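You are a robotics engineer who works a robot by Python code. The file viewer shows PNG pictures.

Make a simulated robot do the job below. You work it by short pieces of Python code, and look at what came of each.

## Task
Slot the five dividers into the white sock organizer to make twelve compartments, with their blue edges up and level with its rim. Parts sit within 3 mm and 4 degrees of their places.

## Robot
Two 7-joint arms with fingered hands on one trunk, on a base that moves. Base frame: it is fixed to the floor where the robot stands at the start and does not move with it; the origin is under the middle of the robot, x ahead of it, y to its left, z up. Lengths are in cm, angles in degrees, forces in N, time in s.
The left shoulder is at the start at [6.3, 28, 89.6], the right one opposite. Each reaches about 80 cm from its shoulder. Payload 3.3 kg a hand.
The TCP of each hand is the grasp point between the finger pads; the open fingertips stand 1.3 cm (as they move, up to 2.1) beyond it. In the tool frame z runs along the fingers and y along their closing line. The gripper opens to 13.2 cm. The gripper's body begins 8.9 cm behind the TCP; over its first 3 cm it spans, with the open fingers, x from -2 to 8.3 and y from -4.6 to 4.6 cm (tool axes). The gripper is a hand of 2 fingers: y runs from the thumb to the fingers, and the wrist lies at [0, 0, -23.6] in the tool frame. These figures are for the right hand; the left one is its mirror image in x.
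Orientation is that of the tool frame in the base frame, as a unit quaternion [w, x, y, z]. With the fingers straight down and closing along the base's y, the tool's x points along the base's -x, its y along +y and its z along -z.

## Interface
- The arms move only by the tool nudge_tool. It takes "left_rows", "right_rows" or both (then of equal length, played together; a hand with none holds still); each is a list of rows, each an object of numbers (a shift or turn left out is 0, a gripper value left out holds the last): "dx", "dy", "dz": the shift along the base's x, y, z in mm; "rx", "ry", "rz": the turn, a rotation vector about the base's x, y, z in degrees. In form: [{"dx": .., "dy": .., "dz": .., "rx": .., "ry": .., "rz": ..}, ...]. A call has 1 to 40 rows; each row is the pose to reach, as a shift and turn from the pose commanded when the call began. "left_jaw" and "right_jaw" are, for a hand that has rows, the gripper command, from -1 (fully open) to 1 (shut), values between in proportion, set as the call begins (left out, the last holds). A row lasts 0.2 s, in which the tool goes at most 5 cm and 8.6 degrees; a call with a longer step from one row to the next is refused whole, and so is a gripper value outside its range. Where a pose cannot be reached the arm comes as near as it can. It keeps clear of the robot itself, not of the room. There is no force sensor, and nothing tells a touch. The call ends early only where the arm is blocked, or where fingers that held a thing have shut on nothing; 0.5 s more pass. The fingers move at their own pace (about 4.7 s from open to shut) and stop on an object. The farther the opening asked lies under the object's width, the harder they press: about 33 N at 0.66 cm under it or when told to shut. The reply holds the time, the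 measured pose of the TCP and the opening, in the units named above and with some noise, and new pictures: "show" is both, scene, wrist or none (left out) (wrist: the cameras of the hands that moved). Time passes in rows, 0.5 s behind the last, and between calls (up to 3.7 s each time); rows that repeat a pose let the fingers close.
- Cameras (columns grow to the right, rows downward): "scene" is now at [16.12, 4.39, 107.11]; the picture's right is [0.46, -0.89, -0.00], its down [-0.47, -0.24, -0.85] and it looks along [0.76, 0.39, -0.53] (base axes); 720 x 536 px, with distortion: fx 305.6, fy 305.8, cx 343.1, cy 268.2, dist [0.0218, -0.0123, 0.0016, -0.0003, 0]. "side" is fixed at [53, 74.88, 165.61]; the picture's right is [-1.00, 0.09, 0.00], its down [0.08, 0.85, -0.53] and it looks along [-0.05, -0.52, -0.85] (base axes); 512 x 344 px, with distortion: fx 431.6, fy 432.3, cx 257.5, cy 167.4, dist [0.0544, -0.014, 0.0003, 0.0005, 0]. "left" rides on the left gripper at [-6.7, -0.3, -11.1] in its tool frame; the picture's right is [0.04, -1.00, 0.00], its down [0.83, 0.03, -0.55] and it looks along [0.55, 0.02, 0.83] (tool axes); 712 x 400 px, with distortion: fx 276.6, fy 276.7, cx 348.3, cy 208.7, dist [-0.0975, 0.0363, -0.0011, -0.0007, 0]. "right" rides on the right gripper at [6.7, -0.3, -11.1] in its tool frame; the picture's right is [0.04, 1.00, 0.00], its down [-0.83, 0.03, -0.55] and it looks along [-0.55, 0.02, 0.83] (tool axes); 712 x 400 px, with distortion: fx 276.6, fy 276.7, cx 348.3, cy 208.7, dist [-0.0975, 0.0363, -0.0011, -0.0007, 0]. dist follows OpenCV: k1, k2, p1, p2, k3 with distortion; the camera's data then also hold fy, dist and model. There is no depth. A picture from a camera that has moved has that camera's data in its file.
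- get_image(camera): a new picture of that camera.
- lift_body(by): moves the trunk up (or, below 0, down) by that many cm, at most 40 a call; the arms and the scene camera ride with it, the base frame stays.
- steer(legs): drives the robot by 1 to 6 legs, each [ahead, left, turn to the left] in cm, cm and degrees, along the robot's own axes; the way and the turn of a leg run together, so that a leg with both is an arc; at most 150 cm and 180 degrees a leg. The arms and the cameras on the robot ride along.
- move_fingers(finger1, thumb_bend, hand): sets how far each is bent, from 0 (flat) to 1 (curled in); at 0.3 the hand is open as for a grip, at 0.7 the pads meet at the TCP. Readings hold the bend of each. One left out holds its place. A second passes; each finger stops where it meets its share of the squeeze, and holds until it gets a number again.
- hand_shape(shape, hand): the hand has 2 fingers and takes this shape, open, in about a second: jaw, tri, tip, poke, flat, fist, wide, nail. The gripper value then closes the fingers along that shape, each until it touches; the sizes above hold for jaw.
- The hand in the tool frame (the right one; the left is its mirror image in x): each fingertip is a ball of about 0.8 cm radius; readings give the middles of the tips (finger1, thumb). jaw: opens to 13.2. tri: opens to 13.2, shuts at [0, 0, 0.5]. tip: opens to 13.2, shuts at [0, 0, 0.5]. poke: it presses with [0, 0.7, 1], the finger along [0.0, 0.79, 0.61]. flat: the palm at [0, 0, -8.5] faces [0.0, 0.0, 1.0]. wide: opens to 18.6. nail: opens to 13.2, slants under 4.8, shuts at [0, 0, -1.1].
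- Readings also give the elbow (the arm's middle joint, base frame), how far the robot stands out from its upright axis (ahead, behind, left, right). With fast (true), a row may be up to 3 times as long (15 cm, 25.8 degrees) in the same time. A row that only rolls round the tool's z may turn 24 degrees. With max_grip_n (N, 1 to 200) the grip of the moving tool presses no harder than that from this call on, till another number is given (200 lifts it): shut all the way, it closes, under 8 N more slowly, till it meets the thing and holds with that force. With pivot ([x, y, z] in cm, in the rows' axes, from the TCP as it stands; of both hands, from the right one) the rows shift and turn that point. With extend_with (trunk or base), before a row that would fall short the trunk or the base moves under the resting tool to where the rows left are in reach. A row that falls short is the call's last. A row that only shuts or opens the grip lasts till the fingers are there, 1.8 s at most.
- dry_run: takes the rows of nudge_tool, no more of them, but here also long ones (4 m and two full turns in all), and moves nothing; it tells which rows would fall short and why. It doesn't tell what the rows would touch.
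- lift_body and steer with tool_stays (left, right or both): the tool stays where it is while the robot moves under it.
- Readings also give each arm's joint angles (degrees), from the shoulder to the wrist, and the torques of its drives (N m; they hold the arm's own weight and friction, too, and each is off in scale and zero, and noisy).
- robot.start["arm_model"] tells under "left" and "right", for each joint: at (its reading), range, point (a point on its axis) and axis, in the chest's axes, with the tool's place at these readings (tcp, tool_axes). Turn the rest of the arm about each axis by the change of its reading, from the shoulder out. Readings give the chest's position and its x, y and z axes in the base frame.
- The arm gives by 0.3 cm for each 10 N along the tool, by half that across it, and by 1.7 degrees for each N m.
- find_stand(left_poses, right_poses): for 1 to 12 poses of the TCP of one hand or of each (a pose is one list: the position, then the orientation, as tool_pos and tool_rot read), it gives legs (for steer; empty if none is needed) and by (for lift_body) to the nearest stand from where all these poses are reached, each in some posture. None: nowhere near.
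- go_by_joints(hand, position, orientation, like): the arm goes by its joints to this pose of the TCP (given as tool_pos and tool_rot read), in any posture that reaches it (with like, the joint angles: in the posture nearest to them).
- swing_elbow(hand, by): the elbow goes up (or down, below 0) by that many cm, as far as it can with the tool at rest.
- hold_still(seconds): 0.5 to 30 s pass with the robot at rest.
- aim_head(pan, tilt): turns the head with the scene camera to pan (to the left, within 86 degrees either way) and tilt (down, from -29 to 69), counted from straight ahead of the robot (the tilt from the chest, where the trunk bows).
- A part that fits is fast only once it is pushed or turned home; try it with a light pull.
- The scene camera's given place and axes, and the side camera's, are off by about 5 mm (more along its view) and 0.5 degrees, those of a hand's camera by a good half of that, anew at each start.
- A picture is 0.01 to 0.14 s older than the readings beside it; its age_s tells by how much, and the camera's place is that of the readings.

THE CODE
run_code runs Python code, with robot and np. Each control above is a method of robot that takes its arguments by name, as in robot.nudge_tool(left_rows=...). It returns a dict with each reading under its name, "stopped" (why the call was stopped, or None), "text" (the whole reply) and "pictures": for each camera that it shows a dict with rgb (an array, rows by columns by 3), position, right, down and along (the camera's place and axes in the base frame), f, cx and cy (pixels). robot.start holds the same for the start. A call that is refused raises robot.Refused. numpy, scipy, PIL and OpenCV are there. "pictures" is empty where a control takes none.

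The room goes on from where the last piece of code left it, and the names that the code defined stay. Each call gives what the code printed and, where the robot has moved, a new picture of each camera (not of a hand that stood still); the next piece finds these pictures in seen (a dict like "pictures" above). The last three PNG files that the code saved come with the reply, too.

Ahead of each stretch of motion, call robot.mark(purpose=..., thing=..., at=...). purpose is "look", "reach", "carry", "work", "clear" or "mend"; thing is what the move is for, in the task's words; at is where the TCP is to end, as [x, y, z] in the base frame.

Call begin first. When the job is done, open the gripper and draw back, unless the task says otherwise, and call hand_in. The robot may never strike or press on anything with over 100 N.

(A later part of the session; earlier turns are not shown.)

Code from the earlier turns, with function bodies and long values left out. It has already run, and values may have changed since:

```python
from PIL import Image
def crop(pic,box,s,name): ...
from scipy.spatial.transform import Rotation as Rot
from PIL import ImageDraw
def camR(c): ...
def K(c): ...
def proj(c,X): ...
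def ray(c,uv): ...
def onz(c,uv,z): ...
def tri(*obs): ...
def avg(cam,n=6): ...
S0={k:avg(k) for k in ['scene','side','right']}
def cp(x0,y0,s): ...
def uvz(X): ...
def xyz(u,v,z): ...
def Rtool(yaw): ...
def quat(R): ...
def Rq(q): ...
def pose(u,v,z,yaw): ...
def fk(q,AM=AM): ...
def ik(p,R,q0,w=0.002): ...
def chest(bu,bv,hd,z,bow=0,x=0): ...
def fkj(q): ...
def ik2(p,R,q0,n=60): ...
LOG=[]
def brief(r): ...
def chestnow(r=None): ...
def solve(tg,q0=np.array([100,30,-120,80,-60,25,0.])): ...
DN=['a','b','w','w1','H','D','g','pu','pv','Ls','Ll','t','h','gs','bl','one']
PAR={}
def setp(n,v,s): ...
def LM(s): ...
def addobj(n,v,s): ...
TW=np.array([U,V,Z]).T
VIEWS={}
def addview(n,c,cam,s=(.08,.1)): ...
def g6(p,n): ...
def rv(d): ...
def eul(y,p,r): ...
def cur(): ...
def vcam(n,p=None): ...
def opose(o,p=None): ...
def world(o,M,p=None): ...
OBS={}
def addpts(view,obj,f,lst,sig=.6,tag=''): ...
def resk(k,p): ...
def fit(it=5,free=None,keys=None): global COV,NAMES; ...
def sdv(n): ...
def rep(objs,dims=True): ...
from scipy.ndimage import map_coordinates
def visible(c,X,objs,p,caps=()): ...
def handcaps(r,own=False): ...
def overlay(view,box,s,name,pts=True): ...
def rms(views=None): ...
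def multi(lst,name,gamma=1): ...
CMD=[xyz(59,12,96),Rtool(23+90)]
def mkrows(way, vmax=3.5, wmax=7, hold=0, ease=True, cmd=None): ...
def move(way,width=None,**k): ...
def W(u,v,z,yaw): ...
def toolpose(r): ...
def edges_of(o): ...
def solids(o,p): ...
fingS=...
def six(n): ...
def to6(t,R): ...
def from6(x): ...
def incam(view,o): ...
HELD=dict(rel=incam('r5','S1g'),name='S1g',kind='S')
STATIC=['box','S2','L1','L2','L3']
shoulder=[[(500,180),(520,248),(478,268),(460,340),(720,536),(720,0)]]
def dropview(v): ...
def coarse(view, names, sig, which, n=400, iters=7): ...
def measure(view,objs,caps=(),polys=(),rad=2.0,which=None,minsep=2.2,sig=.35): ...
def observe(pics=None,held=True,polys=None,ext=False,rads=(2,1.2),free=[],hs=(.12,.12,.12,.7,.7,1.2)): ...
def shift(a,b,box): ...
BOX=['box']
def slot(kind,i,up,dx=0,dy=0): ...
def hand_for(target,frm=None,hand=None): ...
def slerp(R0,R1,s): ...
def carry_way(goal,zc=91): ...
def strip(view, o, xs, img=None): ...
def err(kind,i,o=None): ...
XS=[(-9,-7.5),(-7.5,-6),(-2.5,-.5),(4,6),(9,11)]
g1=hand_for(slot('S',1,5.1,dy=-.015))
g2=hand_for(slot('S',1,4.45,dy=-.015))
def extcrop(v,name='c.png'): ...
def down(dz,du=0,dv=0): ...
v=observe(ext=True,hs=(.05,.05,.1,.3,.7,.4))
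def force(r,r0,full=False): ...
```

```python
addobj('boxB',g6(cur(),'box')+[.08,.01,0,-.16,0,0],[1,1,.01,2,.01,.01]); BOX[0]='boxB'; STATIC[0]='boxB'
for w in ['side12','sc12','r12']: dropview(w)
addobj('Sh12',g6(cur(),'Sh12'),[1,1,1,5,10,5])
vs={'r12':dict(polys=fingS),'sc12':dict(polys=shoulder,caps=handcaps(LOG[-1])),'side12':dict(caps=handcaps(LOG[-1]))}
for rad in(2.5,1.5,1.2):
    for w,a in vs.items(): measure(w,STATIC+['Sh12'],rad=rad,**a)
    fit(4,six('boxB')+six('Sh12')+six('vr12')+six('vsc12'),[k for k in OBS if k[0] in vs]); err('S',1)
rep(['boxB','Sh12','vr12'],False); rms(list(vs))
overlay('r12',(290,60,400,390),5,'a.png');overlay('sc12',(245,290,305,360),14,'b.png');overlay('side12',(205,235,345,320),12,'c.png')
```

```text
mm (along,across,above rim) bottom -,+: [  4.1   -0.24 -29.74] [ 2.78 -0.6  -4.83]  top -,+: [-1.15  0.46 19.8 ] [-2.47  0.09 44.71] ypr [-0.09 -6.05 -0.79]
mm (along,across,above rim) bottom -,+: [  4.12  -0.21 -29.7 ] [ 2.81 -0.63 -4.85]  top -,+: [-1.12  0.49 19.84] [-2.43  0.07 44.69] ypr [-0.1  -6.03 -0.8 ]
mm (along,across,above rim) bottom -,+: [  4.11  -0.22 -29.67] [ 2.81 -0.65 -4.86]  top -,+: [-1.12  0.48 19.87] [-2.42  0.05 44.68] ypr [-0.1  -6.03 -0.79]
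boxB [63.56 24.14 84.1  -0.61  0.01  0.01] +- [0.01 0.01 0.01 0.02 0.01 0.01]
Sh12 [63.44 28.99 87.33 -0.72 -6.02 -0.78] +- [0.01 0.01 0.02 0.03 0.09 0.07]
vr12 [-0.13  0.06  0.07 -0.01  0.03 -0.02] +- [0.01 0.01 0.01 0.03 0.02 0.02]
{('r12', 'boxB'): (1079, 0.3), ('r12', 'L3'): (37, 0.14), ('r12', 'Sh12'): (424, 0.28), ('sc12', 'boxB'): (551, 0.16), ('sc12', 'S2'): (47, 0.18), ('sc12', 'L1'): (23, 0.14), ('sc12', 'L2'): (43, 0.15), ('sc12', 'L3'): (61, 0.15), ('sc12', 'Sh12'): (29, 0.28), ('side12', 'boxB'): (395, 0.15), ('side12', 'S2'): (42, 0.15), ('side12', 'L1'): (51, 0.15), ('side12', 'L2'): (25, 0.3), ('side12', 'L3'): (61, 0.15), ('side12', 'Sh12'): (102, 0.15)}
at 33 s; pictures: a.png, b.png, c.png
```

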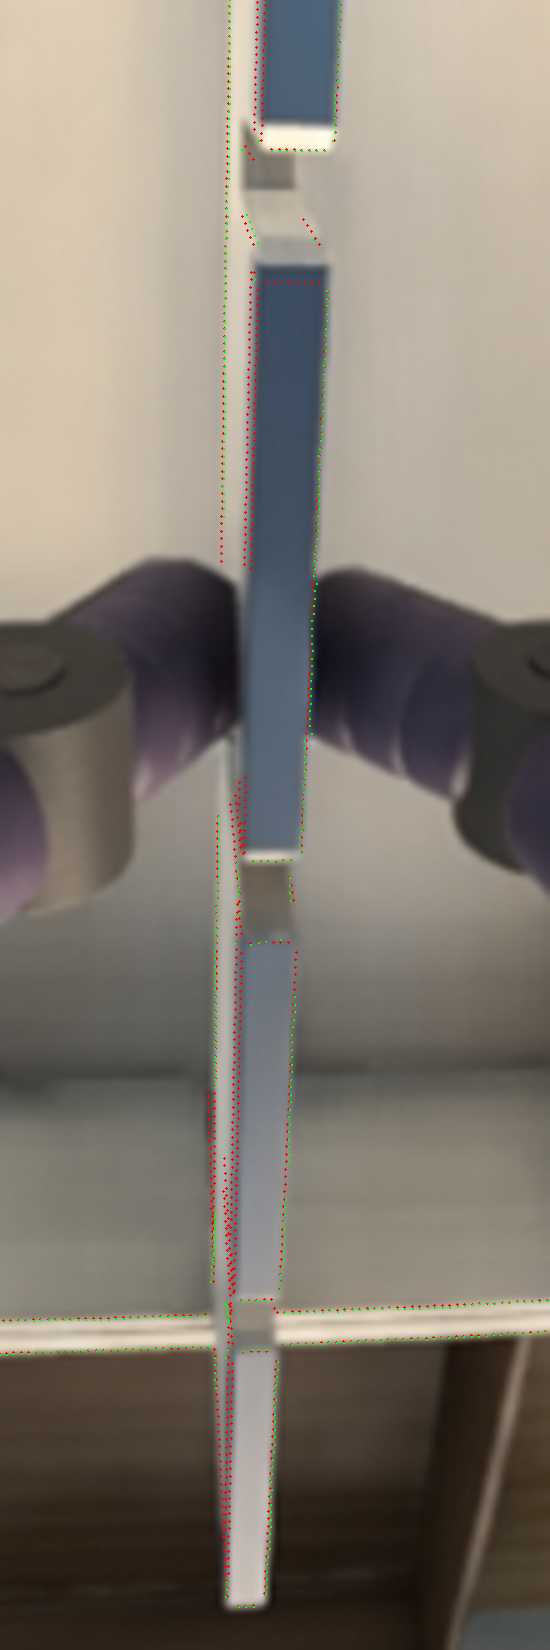

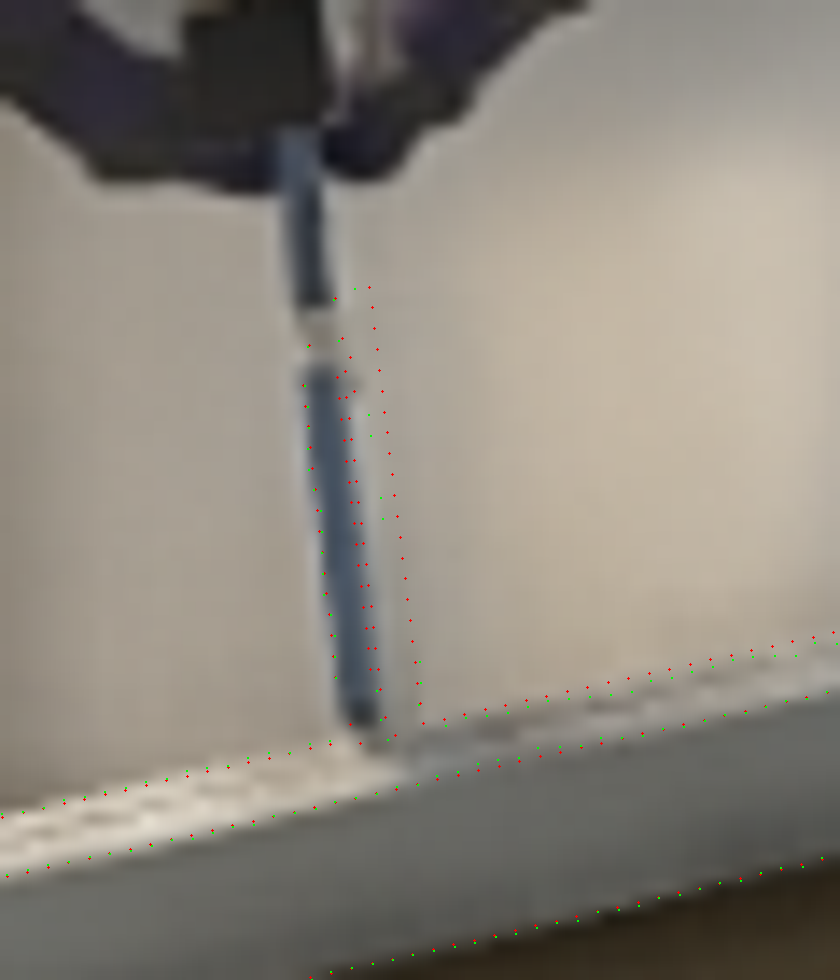

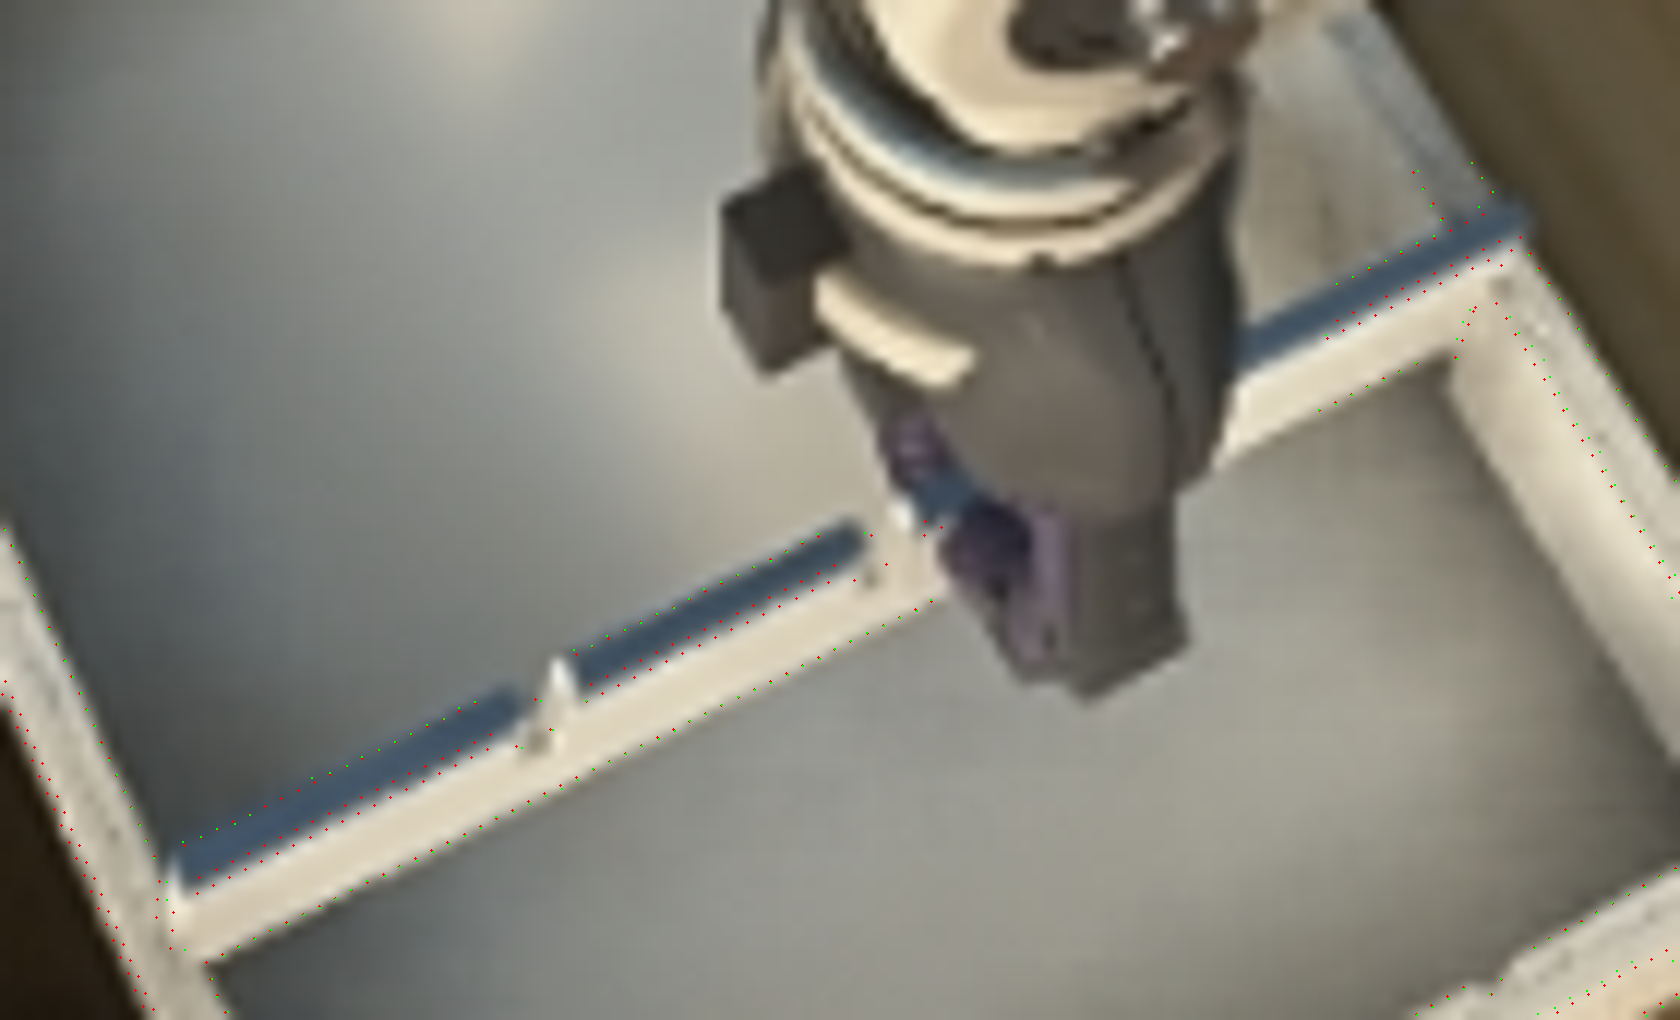

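```python
def along(view,o,x0=-9,x1=12.5,name=None):
    p=cur();c=vcam(view);t,R=opose(o);xs=np.arange(x0,x1,.0125);ys=np.linspace(-.45,.45,73)
    X=np.array([[x,y,0] for y in ys for x in xs])@R.T+t;uv=proj(c,X)
    a=np.stack([map_coordinates(np.asarray(c['rgb'],float)[...,k],[uv[:,1],uv[:,0]],order=3).reshape(len(ys),-1) for k in range(3)],-1)
    im=Image.fromarray(np.clip(a,0,255).astype(np.uint8));d=ImageDraw.Draw(im)
    for x in ([k*p['pu']+s*.45 for k in(-1,0,1) for s in(-1,1)]+[p['Ls']] if o[0]=='S' else [p['Ll']]):
        d.line([((x-x0)*80,0),((x-x0)*80,25)],fill='red');d.line([((x-x0)*80,48),((x-x0)*80,73)],fill='red')
    return im
def stack(ims,name):
    o=Image.new('RGB',(max(i.width for i in ims),sum(i.height+6 for i in ims)));y=0
    for i in ims:o.paste(i,(0,y));y+=i.height+6
    o.save(name)
addpts('r12','Sh12',cp(290,60,5),[('-pu-.45*one,0,0',299,124),('-pu+.45*one,0,0',293,265),('-.45,0,0',272,850),('Ls,0,0',246,1607)],.2)
del OBS[('r12','Sh12','e')]
fit(6,six('Sh12'),[k for k in OBS if k[0] in vs]); err('S',1)
for rad in(1.5,1.2):
    for w,a in vs.items(): measure(w,STATIC+['Sh12'],rad=rad,**a)
    fit(4,six('boxB')+six('Sh12')+six('vr12')+six('vsc12'),[k for k in OBS if k[0] in vs]); err('S',1)
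stack([along(w,o) for w,o in [('r4','S1'),('r5','S1g'),('r7','Sh7'),('r8','Sh8'),('r10','Sh10'),('r11','Sh11'),('r12','Sh12')]],'a.png')
```

```text
mm (along,across,above rim) bottom -,+: [  2.73   0.03 -29.23] [ 1.4  -0.39 -4.16]  top -,+: [-2.55  0.4  20.31] [-3.89 -0.02 45.38] ypr [-0.1  -6.09 -0.41]
mm (along,across,above rim) bottom -,+: [  2.5   -0.13 -28.99] [ 1.18 -0.58 -4.09]  top -,+: [-2.75  0.53 20.55] [-4.07  0.08 45.45] ypr [-0.11 -6.05 -0.74]
mm (along,across,above rim) bottom -,+: [  2.4   -0.15 -28.91] [ 1.09 -0.59 -4.04]  top -,+: [-2.84  0.5  20.63] [-4.15  0.06 45.5 ] ypr [-0.11 -6.04 -0.74]
at 33 s; pictures: a.png
```

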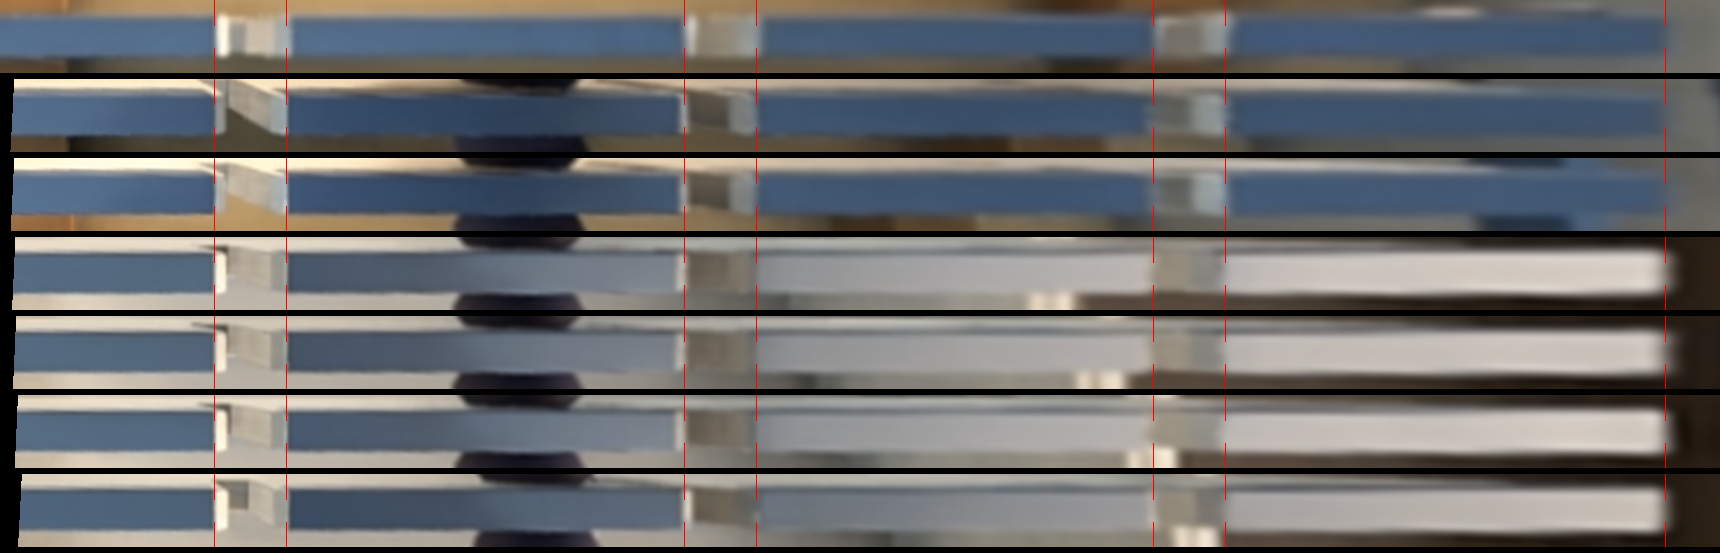

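```python
HELD.update(rel=incam('r12','Sh12'),name='Sh12')
def unloaded(ref):
    c=vcam(ref);hp,hR=VIEWS[ref]['cmd'];dR=CMD[1]@hR.T; cpos=CMD[0]+dR@(c['position']-hp);Rc=dR@camR(c).T
    return cpos+Rc@HELD['rel'][0],Rc@HELD['rel'][1]
def tilt(kind,i,dm,dp,dx=0,dy=0,yaw=0):
    # depths (cm) of the - and + lower corners under the rim; dx: shift along, at rim level
    p=cur();l=p['Ls'] if kind=='S' else p['Ll'];t,R=slot(kind,i,0);a=np.degrees(np.arcsin((dp-dm)/2/l));Rl=rv([0,0,yaw])@rv([0,a,0])
    return t+R@(np.array([dx,dy,0])+Rl@[0,0,p['h']-(dm+dp)/2]),R@Rl
fr=unloaded('r11'); print(to6(*fr),g6(cur(),'Sh12'))
fr=(fr[0]+fr[1]@[0,-.012,0],fr[1]@rv([.4,0,0]))
way=[hand_for(tilt('S',1,dm,dp,dx),fr) for dm,dp,dx in[(2.6,.4,0),(1.2,.3,-.03)]]
print([uvz(w[0]-CMD[0]) for w in way])
robot.mark(purpose='mend',thing='first short divider',at=way[-1][0].tolist())
r=move(way,vmax=.3,wmax=1); print(force(r,VIEWS['r10']['r']))
S13={k:avg(k,4) for k in ['right','scene','side']}
v=observe(S13,ext=True,hs=(.03,.03,.04,.3,.7,.4)); err('S',1)
stack([along(v,HELD['name']),strip(v,HELD['name'],XS)],'a.png')
```

```text
[63.35 28.94 87.09 -0.85 -6.1  -0.82] [63.27 28.99 87.41 -0.73 -6.03 -0.72]
[array([-0.08,  0.04,  0.5 ]), array([-0.01,  0.04,  1.34])]
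t 34.4 stop None uvz [62.04 28.96 86.99] yaw-23,p,r [-0.17  2.08  4.17] w 0.1 q [83.2, 21.0, -102.5, 69.7, -69.6, 1.4, 81.3] tq [15.04, -0.27, 4.95, 0.05, 0.1, 0.11, -0.02]
  rows 7 cmd [61.98 29.04 87.1 ] meas-cmd [ 0.06 -0.07 -0.11] tips [[-0.06, 0.86, 0.5], [0.05, -0.74, 0.46]] chest [2.95, 26.64, 127.65]
[ 0.78  0.27 -1.23]
coarse [0.75 0.84]
coarse [0.62 0.73]
Sh13 [63.55 28.94 88.36 -0.63 -0.24  0.46] +- [0.01 0.   0.01 0.02 0.21 0.07]
in hand [1.39 0.08 1.51] [-0.19 -2.43 -3.66]
vr13 [ 0.02  0.03  0.11 -0.07  0.08 -0.07]
vsc13 [ 0.06  0.06  0.06 -0.    0.02 -0.01]
vside13 [-0. -0. -0. -0.  0.  0.]
{('r13', 'boxB'): (1004, 0.29), ('r13', 'L3'): (36, 0.19), ('sc13', 'boxB'): (553, 0.17), ('sc13', 'S2'): (48, 0.15), ('sc13', 'L1'): (23, 0.15), ('sc13', 'L2'): (47, 0.15), ('sc13', 'L3'): (63, 0.15), ('side13', 'boxB'): (369, 0.15), ('side13', 'S2'): (41, 0.15), ('side13', 'L1'): (45, 0.15), ('side13', 'L2'): (20, 0.37), ('side13', 'L3'): (49, 0.15), ('r13', 'Sh13'): (436, 0.19), ('sc13', 'Sh13'): (31, 0.28), ('side13', 'Sh13'): (110, 0.44)}
mm (along,across,above rim) bottom -,+: [-0.42  0.22 -7.79] [-0.42  0.18 -6.75]  top -,+: [-0.64 -0.17 42.03] [-0.64 -0.21 43.07] ypr [-0.01 -0.25  0.45]
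at 34 s; pictures: scene, right, side, a.png
```

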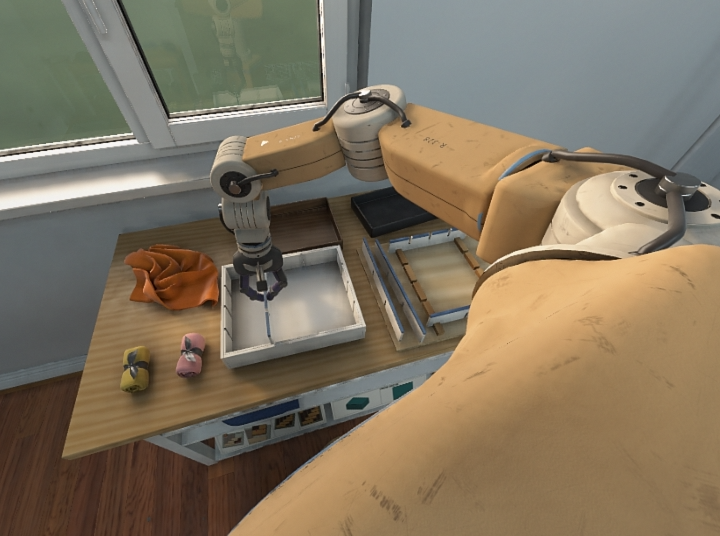

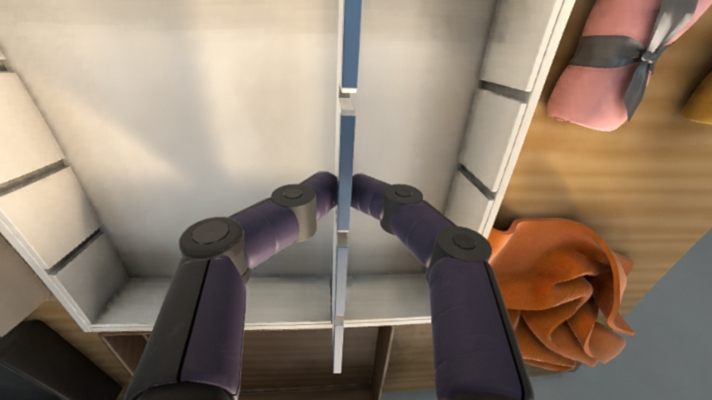

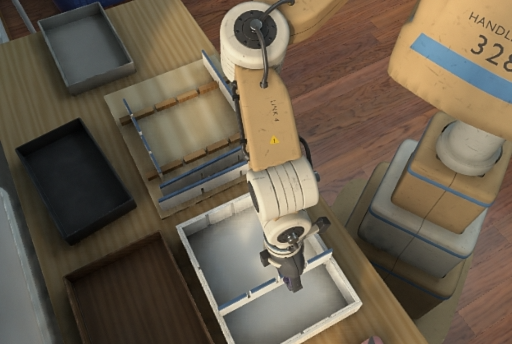

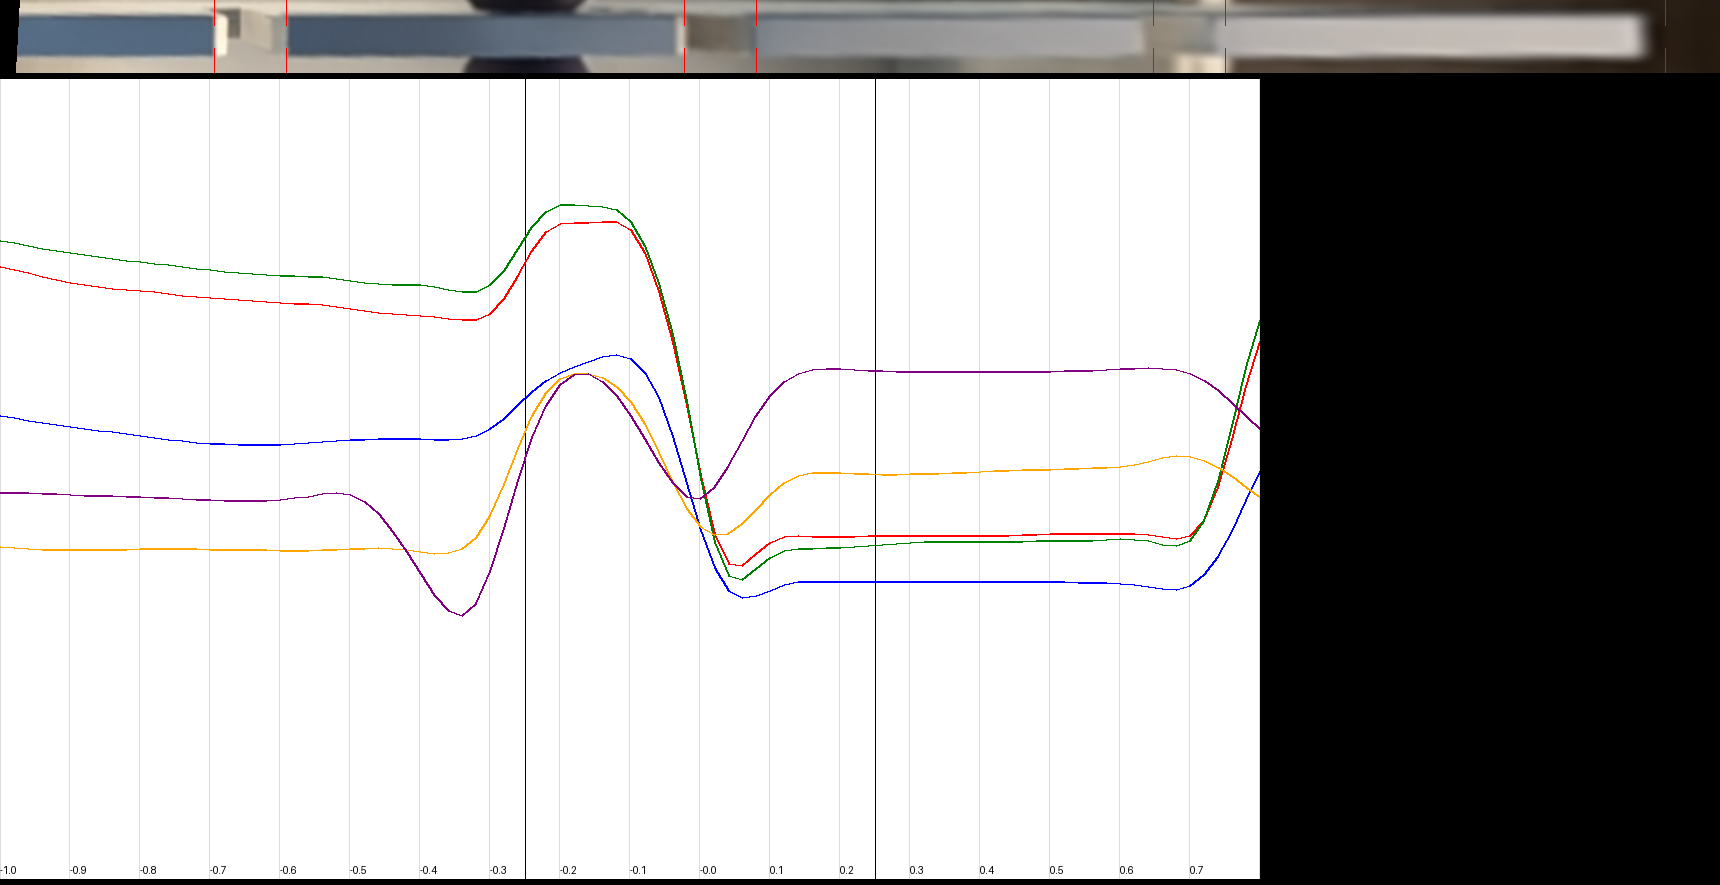

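```python
from scipy.ndimage import gaussian_filter1d
from scipy.signal import find_peaks
def ends(view,o,win=.4):
    p=cur();c=vcam(view);t,R=opose(o);img=np.asarray(c['rgb'],float);L=[]
    F=[('-pu-.45*one',1),('-pu+.45*one',-1),('-.45*one',1),('Ls',0)] if o[0]=='S' else [('Ll',0)]
    for s,pol in F:
        x0=(LM(s+',0,0')@np.array([p[n] for n in DN]))[0];w=win*(2 if pol==0 else 1);xs=x0+np.arange(-w,w,.005);ys=np.linspace(-.12,.12,7)
        uv=proj(c,np.array([[x,y,0] for y in ys for x in xs])@R.T+t)
        a=np.stack([map_coordinates(img[...,k],[uv[:,1],uv[:,0]],order=3).reshape(7,-1).mean(0) for k in range(3)],-1)
        g=gaussian_filter1d(a,3,axis=0,order=1)
        if pol==0: j=np.linalg.norm(g,axis=1).argmax()
        else:
            j0=(pol*gaussian_filter1d(a[:,0]/a[:,2],4,order=1)).argmax();pk=find_peaks(pol*g[:,0])[0];j=pk[np.abs(pk-j0).argmin()]
        L.append((s+',0,0',*proj(c,t+R@[xs[j],0,0])[0]))
    M=np.array([LM(l[0]) for l in L]);uv=np.array([l[1:] for l in L])
    OBS[(view,o,'ends')]=(view,o,M,uv,np.tile([0,1.],(len(L),1)),np.full(len(L),.15))
def keepsil(view,o):
    k=(view,o,'e');_,_,M,uv,nr,sg=OBS[k];p=cur();X=M@np.array([p[n] for n in DN]);t,R=opose(o);cy=((vcam(view)['position']-t)@R)[1];s=-np.sign(cy)
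    ok=(np.abs(nr[:,0])>.9)&(((X[:,1]*s>p['t']/2-1e-3)&(X[:,2]>-1e-3))|((X[:,1]*s<0)&(X[:,2]<1e-3-p['h']))|((abs(cy)<.25)&(X[:,2]>-1e-3)))
    OBS[k]=(view,o,M[ok],uv[ok],nr[ok],sg[ok])
def fitheld(v,h=None,quiet=False):
    h=h or HELD['name'];x=g6(cur(),h);addobj(h,x,[1,1,1,4,6,5]);n=v[1:];OBS.pop((v,h,'pt'),None)
    ws=[w for w in(v,'sc'+n,'side'+n) if w in VIEWS]
    for it,rad in enumerate((1.5,1.5,1.2)):
        for w in ws:
            a=VIEWS[w]['args'];measure(w,a['objs'],a['caps'],a['polys'],rad,[h])
        keepsil(v,h);ends(v,h)
        k=(v,h,'ends');o=OBS[k]
        if it==0: OBS[k]=o[:5]+(o[5]*5,)
        fit(5,six(h),[k for k in OBS if k[1]==h and (it>0 or k[0]==v)])
        if it==0 and not quiet: print('hand only',g6(cur(),h))
    print('all      ',g6(cur(),h),'ends res px',resk((v,h,'ends'),cur())*.15)
for w in ['r8','r10','r11','r12','r13']:
    BOX[0]='box' if int(w[1:])<12 else 'boxB'; fitheld(w,'Sh'+w[1:]); err('S',1,'Sh'+w[1:]); t,R=incam(w,'Sh'+w[1:]); print('   incam',t,Rot.from_matrix(R).as_rotvec(degrees=True))
HELD.update(rel=incam('r13','Sh13'),name='Sh13')
stack([along(w,'Sh'+w[1:]) for w in ['r8','r10','r11','r12','r13']],'a.png')
```

```text
hand only [63.5  28.67 89.73 -0.67 -1.2   0.88]
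all       [63.46 28.66 89.83 -0.61 -0.77  0.99] ends res px [ 0.04 -0.57  0.57 -0.03]
mm (along,across,above rim) bottom -,+: [-0.   -1.76  5.83] [-0.02 -2.34  9.03]  top -,+: [-0.68 -2.61 55.64] [-0.7  -3.19 58.84] ypr [-0.14 -0.77  0.98]
   incam [-0.21  1.33 12.62] [-107.98 -109.85  -38.91]
hand only [63.65 29.04 89.09 -0.61 -0.64 -0.35]
all       [63.57 29.02 89.31 -0.53  0.27 -0.13] ends res px [ 0.06 -0.04  1.74  0.12]
mm (along,across,above rim) bottom -,+: [0.23 0.71 2.8 ] [0.22 0.45 1.71]  top -,+: [ 0.46  0.83 52.62] [ 0.45  0.58 51.53] ypr [-0.06  0.26 -0.15]
   incam [-0.22  1.37 12.49] [-107.6  -109.48  -39.15]
hand only [63.54 28.96 88.36 -0.58 -1.44 -0.25]
all       [63.46 28.93 88.58 -0.5  -0.51 -0.02] ends res px [ 0.06 -0.06  1.98  0.08]
mm (along,across,above rim) bottom -,+: [-0.22 -0.11 -6.13] [-0.23 -0.22 -3.97]  top -,+: [-0.67 -0.09 43.69] [-0.68 -0.19 45.84] ypr [-0.03 -0.52 -0.03]
   incam [-0.22  1.37 12.44] [-108.02 -109.81  -38.49]
hand only [63.3  29.01 87.34 -0.73 -6.39 -0.82]
all       [63.26 29.   87.4  -0.7  -6.03 -0.73] ends res px [ 0.02 -0.85  0.04  0.01]
mm (along,across,above rim) bottom -,+: [  2.35  -0.17 -29.  ] [ 1.04 -0.49 -4.13]  top -,+: [-2.89  0.49 20.54] [-4.2   0.16 45.41] ypr [-0.08 -6.04 -0.74]
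   incam [-0.2   1.31 12.28] [-112.01 -113.6   -34.8 ]
hand only [63.58 28.96 88.17 -0.64 -0.38  0.24]
all       [63.56 28.96 88.21 -0.62 -0.2   0.31] ends res px [ 0.04 -0.68  0.02  0.  ]
mm (along,across,above rim) bottom -,+: [-0.34  0.23 -9.21] [-0.34  0.23 -8.33]  top -,+: [-0.52 -0.03 40.61] [-0.52 -0.02 41.49] ypr [ 0.   -0.21  0.29]
   incam [-0.25  1.31 12.45] [-109.81 -112.55  -35.97]
at 34 s; pictures: a.png
```

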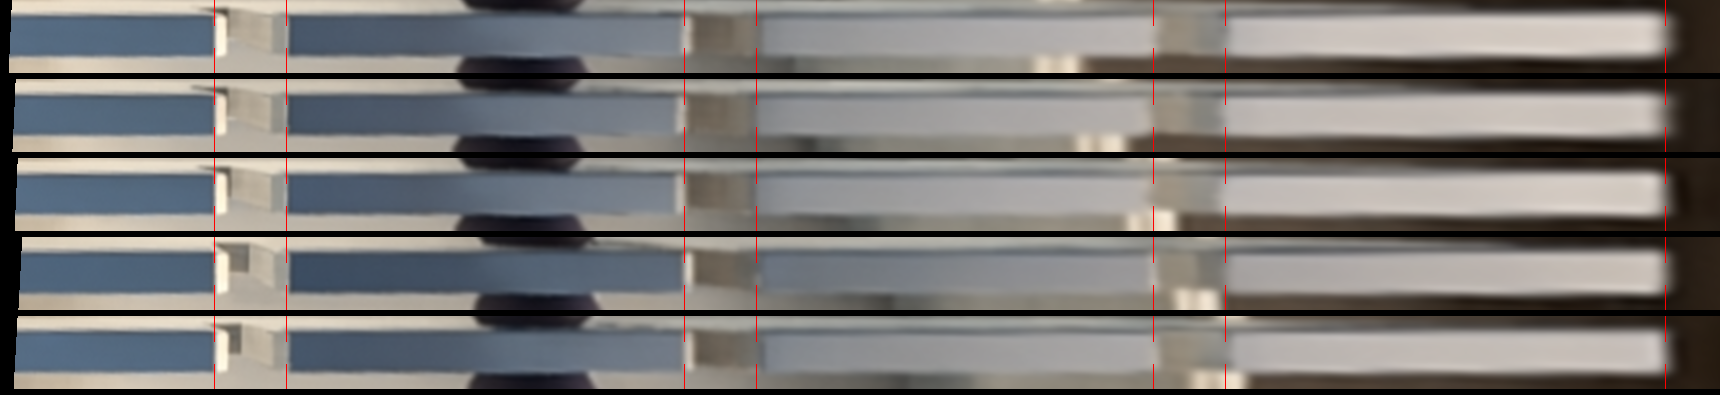

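```python
def check(kind,i,ref=None,hs=(.03,.03,.04,.3,.7,.4),boxfree=False):
    v=observe(ext=True,hs=hs,free=six(BOX[0]) if boxfree else []); h=HELD['name']; fitheld(v); HELD.update(rel=incam(v,h)); err(kind,i)
    if boxfree: print('box',g6(cur(),BOX[0]))
    if ref: print('force',force(LOG[-1],VIEWS[ref]['r']))
    stack([along(v,h,x1=12.5 if kind=='S' else 15.2),strip(v,h,XS).resize((840,533))],'a.png'); return v
robot.mark(purpose='work',thing='first short divider',at=hand_for(slot('S',1,0))[0].tolist())
r=move([down(1.5,.02,-.01)],vmax=.35)
v=check('S',1,'r10')
```

```text
t 36.3 stop None uvz [62.08 28.96 85.99] yaw-23,p,r [-0.29  2.27  4.43] w 0.12 q [81.8, 20.6, -102.9, 67.4, -68.1, 1.5, 79.6] tq [9.81, -0.87, 2.99, 1.12, -0.29, 0.81, 0.01]
  rows 7 cmd [62.   29.03 85.6 ] meas-cmd [ 0.08 -0.07  0.39] tips [[-0.05, 0.83, 0.45], [0.05, -0.74, 0.46]] chest [2.92, 26.61, 127.66]
coarse [0.77 0.85]
coarse [0.62 0.69]
Sh14 [63.69 28.93 87.14 -0.7   3.82  0.48] +- [0.01 0.   0.02 0.02 0.16 0.07]
in hand [1.56 0.11 1.26] [-0.5   1.36 -3.98]
vr14 [-0.04  0.    0.04 -0.15 -0.03 -0.05]
vsc14 [ 0.07  0.07  0.06 -0.01  0.03 -0.02]
vside14 [-0. -0. -0. -0.  0. -0.]
{('r14', 'boxB'): (1063, 0.32), ('r14', 'L3'): (22, 0.22), ('sc14', 'boxB'): (545, 0.16), ('sc14', 'S2'): (47, 0.15), ('sc14', 'L1'): (24, 0.15), ('sc14', 'L2'): (49, 0.15), ('sc14', 'L3'): (62, 0.15), ('side14', 'boxB'): (365, 0.15), ('side14', 'S2'): (41, 0.15), ('side14', 'L1'): (44, 0.15), ('side14', 'L2'): (20, 0.37), ('side14', 'L3'): (53, 0.15), ('r14', 'Sh14'): (387, 0.18), ('sc14', 'Sh14'): (33, 0.29), ('side14', 'Sh14'): (110, 0.48)}
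hand only [63.85 28.92 87.21 -0.58  5.04  0.59]
all       [63.9  28.94 87.06 -0.63  4.57  0.45] ends res px [ 0.75 -0.05 -3.26 -0.03]
mm (along,across,above rim) bottom -,+: [ -0.71   0.18 -10.73] [ -1.46   0.13 -29.52]  top -,+: [ 3.25 -0.19 38.93] [ 2.51 -0.24 20.14] ypr [-0.01  4.56  0.43]
force [4.24 0.23 8.2 ]
at 36 s; pictures: scene, right, side, a.png
```

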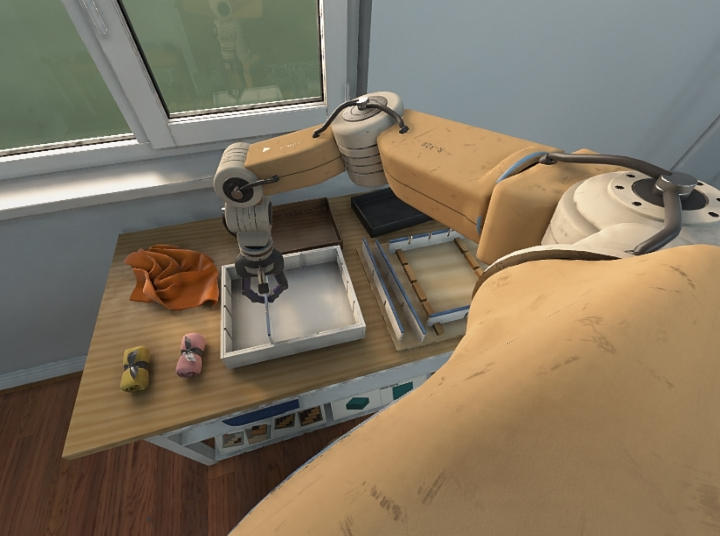

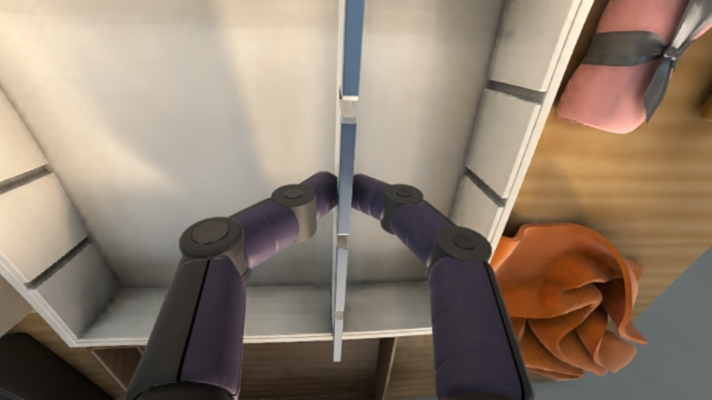

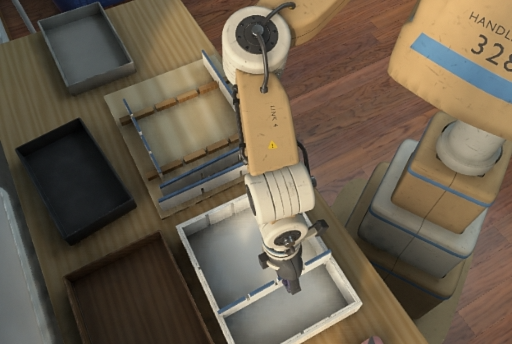

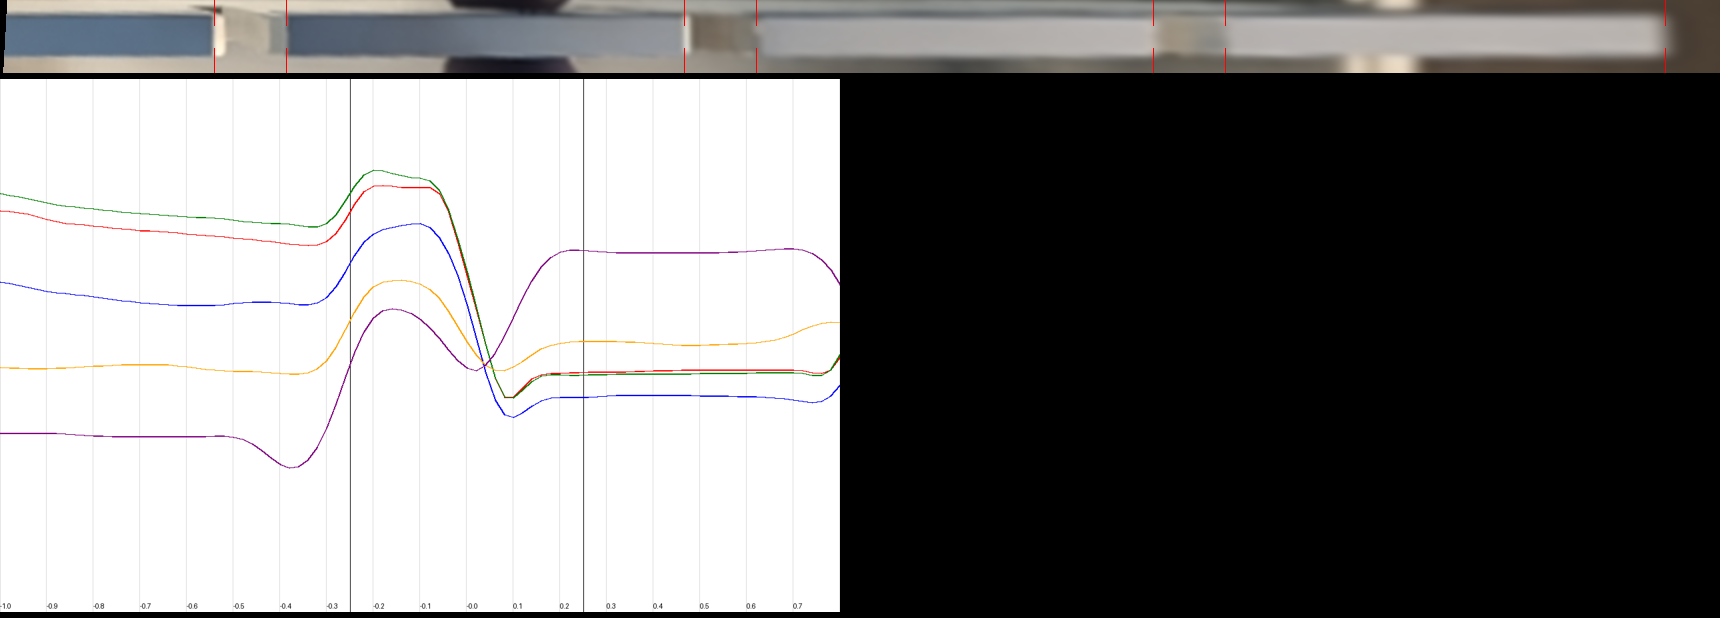

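```python
for i,x in enumerate([63.85,28.92,87.21,-.58,5.04,.55]): PAR[f'Sh14.{i}'][0]=x
HELD.update(rel=incam('r14','Sh14'))
fr=unloaded('r13'); print(to6(*fr), to6(*unloaded('r11')))
def pivot_goal(target,fr,hR):
    # fingertip centre goes to its place on the target divider; the hand's turn is chosen freely
    tip=np.array([0,0,.4]); loc=(CMD[0]+CMD[1]@tip-fr[0])@fr[1]
    return target[0]+target[1]@loc-hR@tip,hR
ax=slot('S',1,0)[1][:,1]
way=[pivot_goal(tilt('S',1,dm,dp,dx),fr,rv(ax*a)@CMD[1]) for dm,dp,dx,a in[(1.25,2.95,.06,-.4),(1.9,3.0,.06,-1.1),(2.6,3.25,.04,-1.6)]]
print([uvz(w[0]-CMD[0]) for w in way])
robot.mark(purpose='mend',thing='first short divider',at=way[-1][0].tolist())
r=move(way,vmax=.2,wmax=1)
v=check('S',1,'r10',hs=(.05,.03,.08,.3,1.2,.4))
```

```text
[63.71 28.94 86.85 -0.53  4.74  0.19] [63.66 28.92 86.82 -0.8   5.    0.22]
[array([0.18, 0.02, 0.1 ]), array([ 0.13,  0.02, -0.28]), array([ 0.08,  0.02, -0.79])]
t 38.1 stop None uvz [62.19 29.09 85.2 ] yaw-23,p,r [-0.23  1.01  4.29] w 0.15 q [80.9, 20.3, -103.2, 68.0, -67.2, -0.6, 80.2] tq [9.69, 0.01, 2.61, 0.29, 0.31, 0.0, -0.02]
  rows 8 cmd [62.08 29.04 84.81] meas-cmd [0.11 0.05 0.39] tips [[0.01, 0.85, 0.47], [0.0, -0.69, 0.43]] chest [2.94, 26.43, 127.67]
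coarse [0.52 0.85]
coarse [0.4  0.66]
Sh15 [63.7  28.94 87.05 -0.7   4.12  0.27] +- [0.01 0.   0.03 0.02 0.11 0.07]
in hand [1.43 0.19 1.87] [-0.76  2.93 -3.98]
vr15 [-0.2   0.07  0.   -0.14 -0.    0.07]
vsc15 [ 0.04  0.09  0.1  -0.03  0.01 -0.02]
vside15 [-0. -0. -0. -0.  0. -0.]
{('r15', 'boxB'): (1070, 0.35), ('r15', 'L3'): (19, 0.23), ('sc15', 'boxB'): (554, 0.16), ('sc15', 'S2'): (46, 0.16), ('sc15', 'L1'): (25, 0.15), ('sc15', 'L2'): (44, 0.29), ('sc15', 'L3'): (61, 0.15), ('side15', 'boxB'): (366, 0.15), ('side15', 'S2'): (42, 0.15), ('side15', 'L1'): (44, 0.15), ('side15', 'L2'): (17, 0.3), ('side15', 'L3'): (59, 0.15), ('r15', 'Sh15'): (346, 0.15), ('sc15', 'Sh15'): (30, 0.43), ('side15', 'Sh15'): (107, 0.27)}
hand only [63.91 28.95 86.99 -0.68  4.29  0.22]
all       [63.89 28.94 87.03 -0.65  4.46  0.3 ] ends res px [ 0.04 -0.88 -4.03 -0.04]
mm (along,across,above rim) bottom -,+: [ -0.74   0.14 -11.18] [ -1.45  -0.   -29.53]  top -,+: [ 3.13 -0.12 38.49] [ 2.42 -0.26 20.14] ypr [-0.03  4.45  0.29]
force [ 0.5  -1.35 12.28]
at 38 s; pictures: scene, right, side, a.png
```

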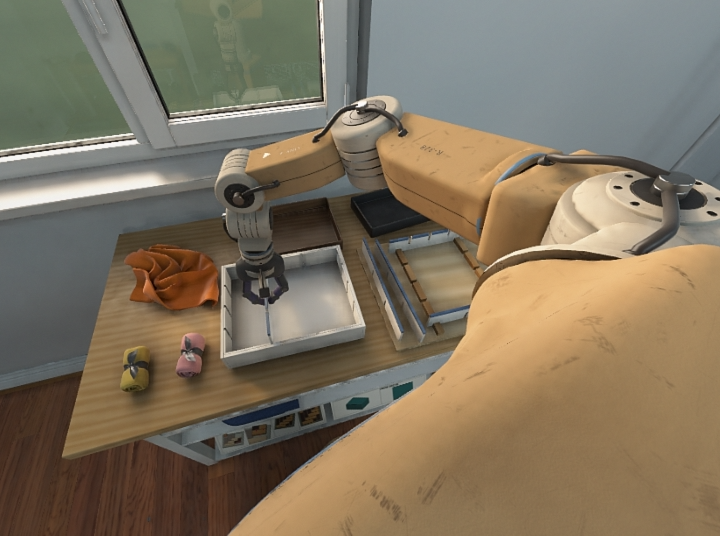

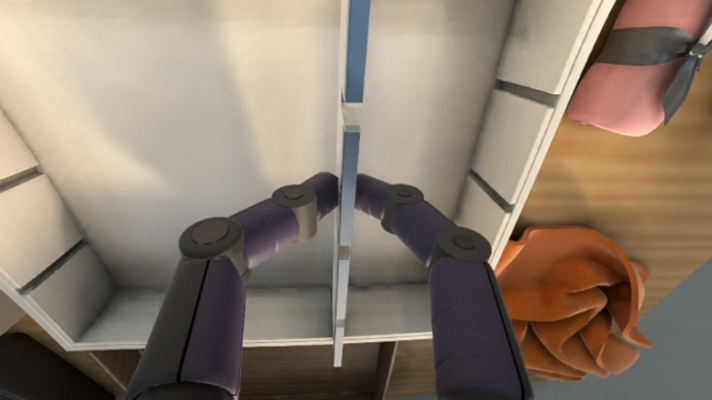

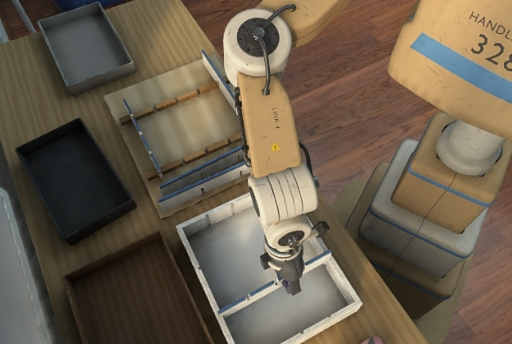

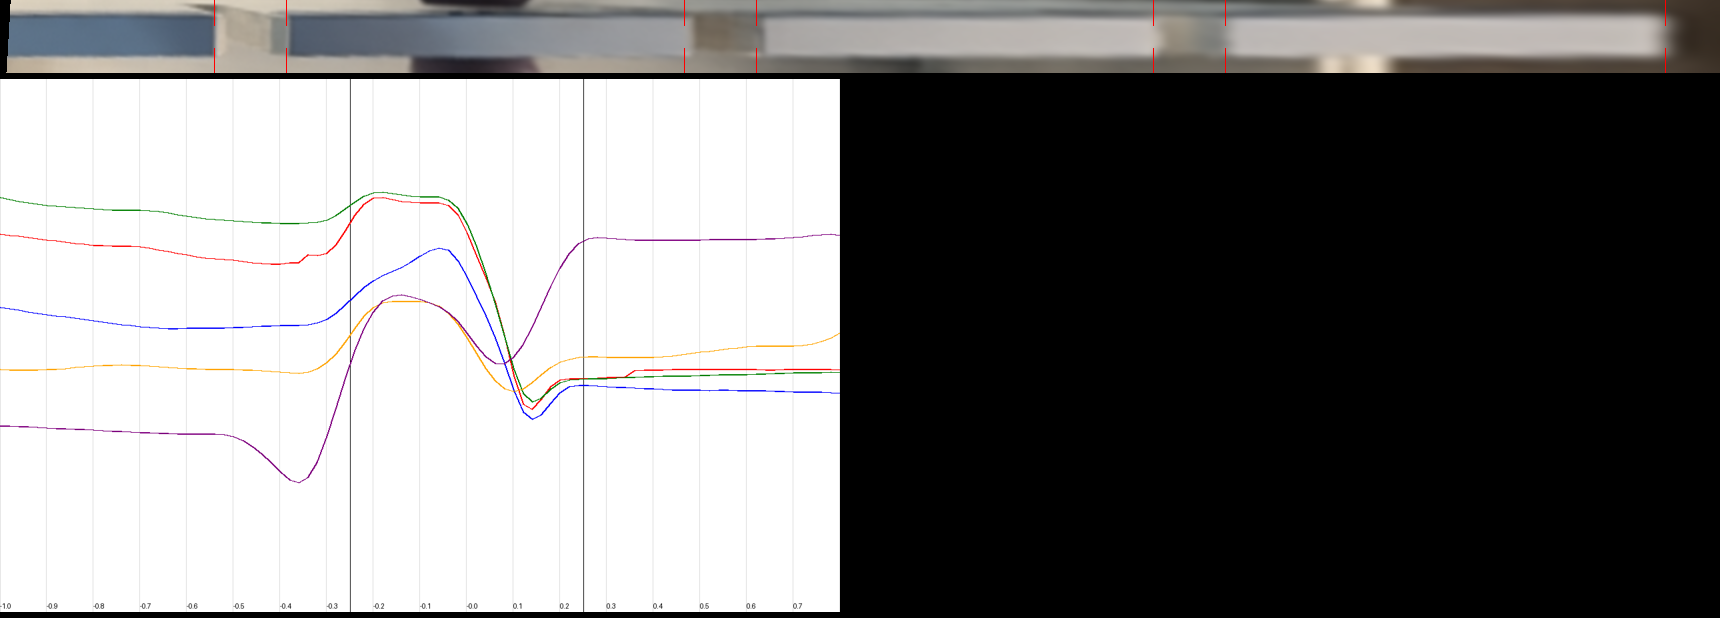

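```python
fr=unloaded('r13'); print(to6(*fr), to6(*unloaded('r11')))
way=[pivot_goal(tilt('S',1,dm,dp,dx),fr,rv(ax*a)@CMD[1]) for dm,dp,dx,a in[(1.15,2.9,.04,-1.5),(1.4,1.6,.03,-3.2)]]
print([uvz(w[0]-CMD[0]) for w in way])
robot.mark(purpose='mend',thing='first short divider',at=way[-1][0].tolist())
r=move(way,vmax=.22,wmax=1)
v=check('S',1,'r10',hs=(.05,.03,.08,.3,1.2,.4))
```

```text
[63.83 29.01 86.61 -0.65  3.97  0.13] [63.78 28.99 86.57 -0.92  4.23  0.17]
[array([ 0.02, -0.05,  0.45]), array([-0.04, -0.05,  0.87])]
t 39.6 stop None uvz [62.04 28.95 85.41] yaw-23,p,r [-0.1  -2.26  4.22] w 0.01 q [81.2, 21.7, -102.8, 74.2, -67.5, -6.0, 84.2] tq [16.83, 0.55, 6.41, 0.39, 0.18, -0.11, 0.02]
  rows 6 cmd [62.03 28.99 85.68] meas-cmd [ 0.01 -0.04 -0.27] tips [[0.01, 0.85, 0.47], [0.01, -0.82, 0.39]] chest [3.04, 26.57, 127.73]
coarse [0.6  0.85]
coarse [0.56 0.7 ]
Sh16 [63.84 28.9  87.18 -0.54  5.05  0.53] +- [0.01 0.   0.01 0.02 0.08 0.07]
in hand [1.74 0.13 1.73] [-0.71  7.12 -3.45]
vr16 [ 0.03  0.12  0.09 -0.15  0.36 -0.03]
vsc16 [-0.12 -0.02 -0.01  0.05 -0.08 -0.03]
vside16 [-0.  0. -0.  0.  0. -0.]
{('r16', 'boxB'): (1077, 0.33), ('r16', 'L3'): (31, 0.25), ('sc16', 'boxB'): (553, 0.28), ('sc16', 'S2'): (47, 0.16), ('sc16', 'L1'): (24, 0.17), ('sc16', 'L2'): (50, 0.16), ('sc16', 'L3'): (63, 0.29), ('side16', 'boxB'): (378, 0.59), ('side16', 'S2'): (41, 0.15), ('side16', 'L1'): (49, 0.15), ('side16', 'L2'): (22, 0.37), ('side16', 'L3'): (61, 0.15), ('r16', 'Sh16'): (416, 0.17), ('sc16', 'Sh16'): (30, 0.31), ('side16', 'Sh16'): (99, 0.18)}
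hand only [63.79 28.89 87.32 -0.5   5.33  0.67]
all       [63.79 28.89 87.29 -0.5   5.36  0.66] ends res px [ 0.09 -0.05 -1.08  0.05]
mm (along,across,above rim) bottom -,+: [-2.34 -0.39 -6.74] [ -3.37   0.11 -28.78]  top -,+: [ 2.31 -0.94 42.86] [ 1.28 -0.44 20.82] ypr [0.12 5.35 0.65]
force [ 0.4   0.51 -6.56]
at 40 s; pictures: scene, right, side, a.png
```

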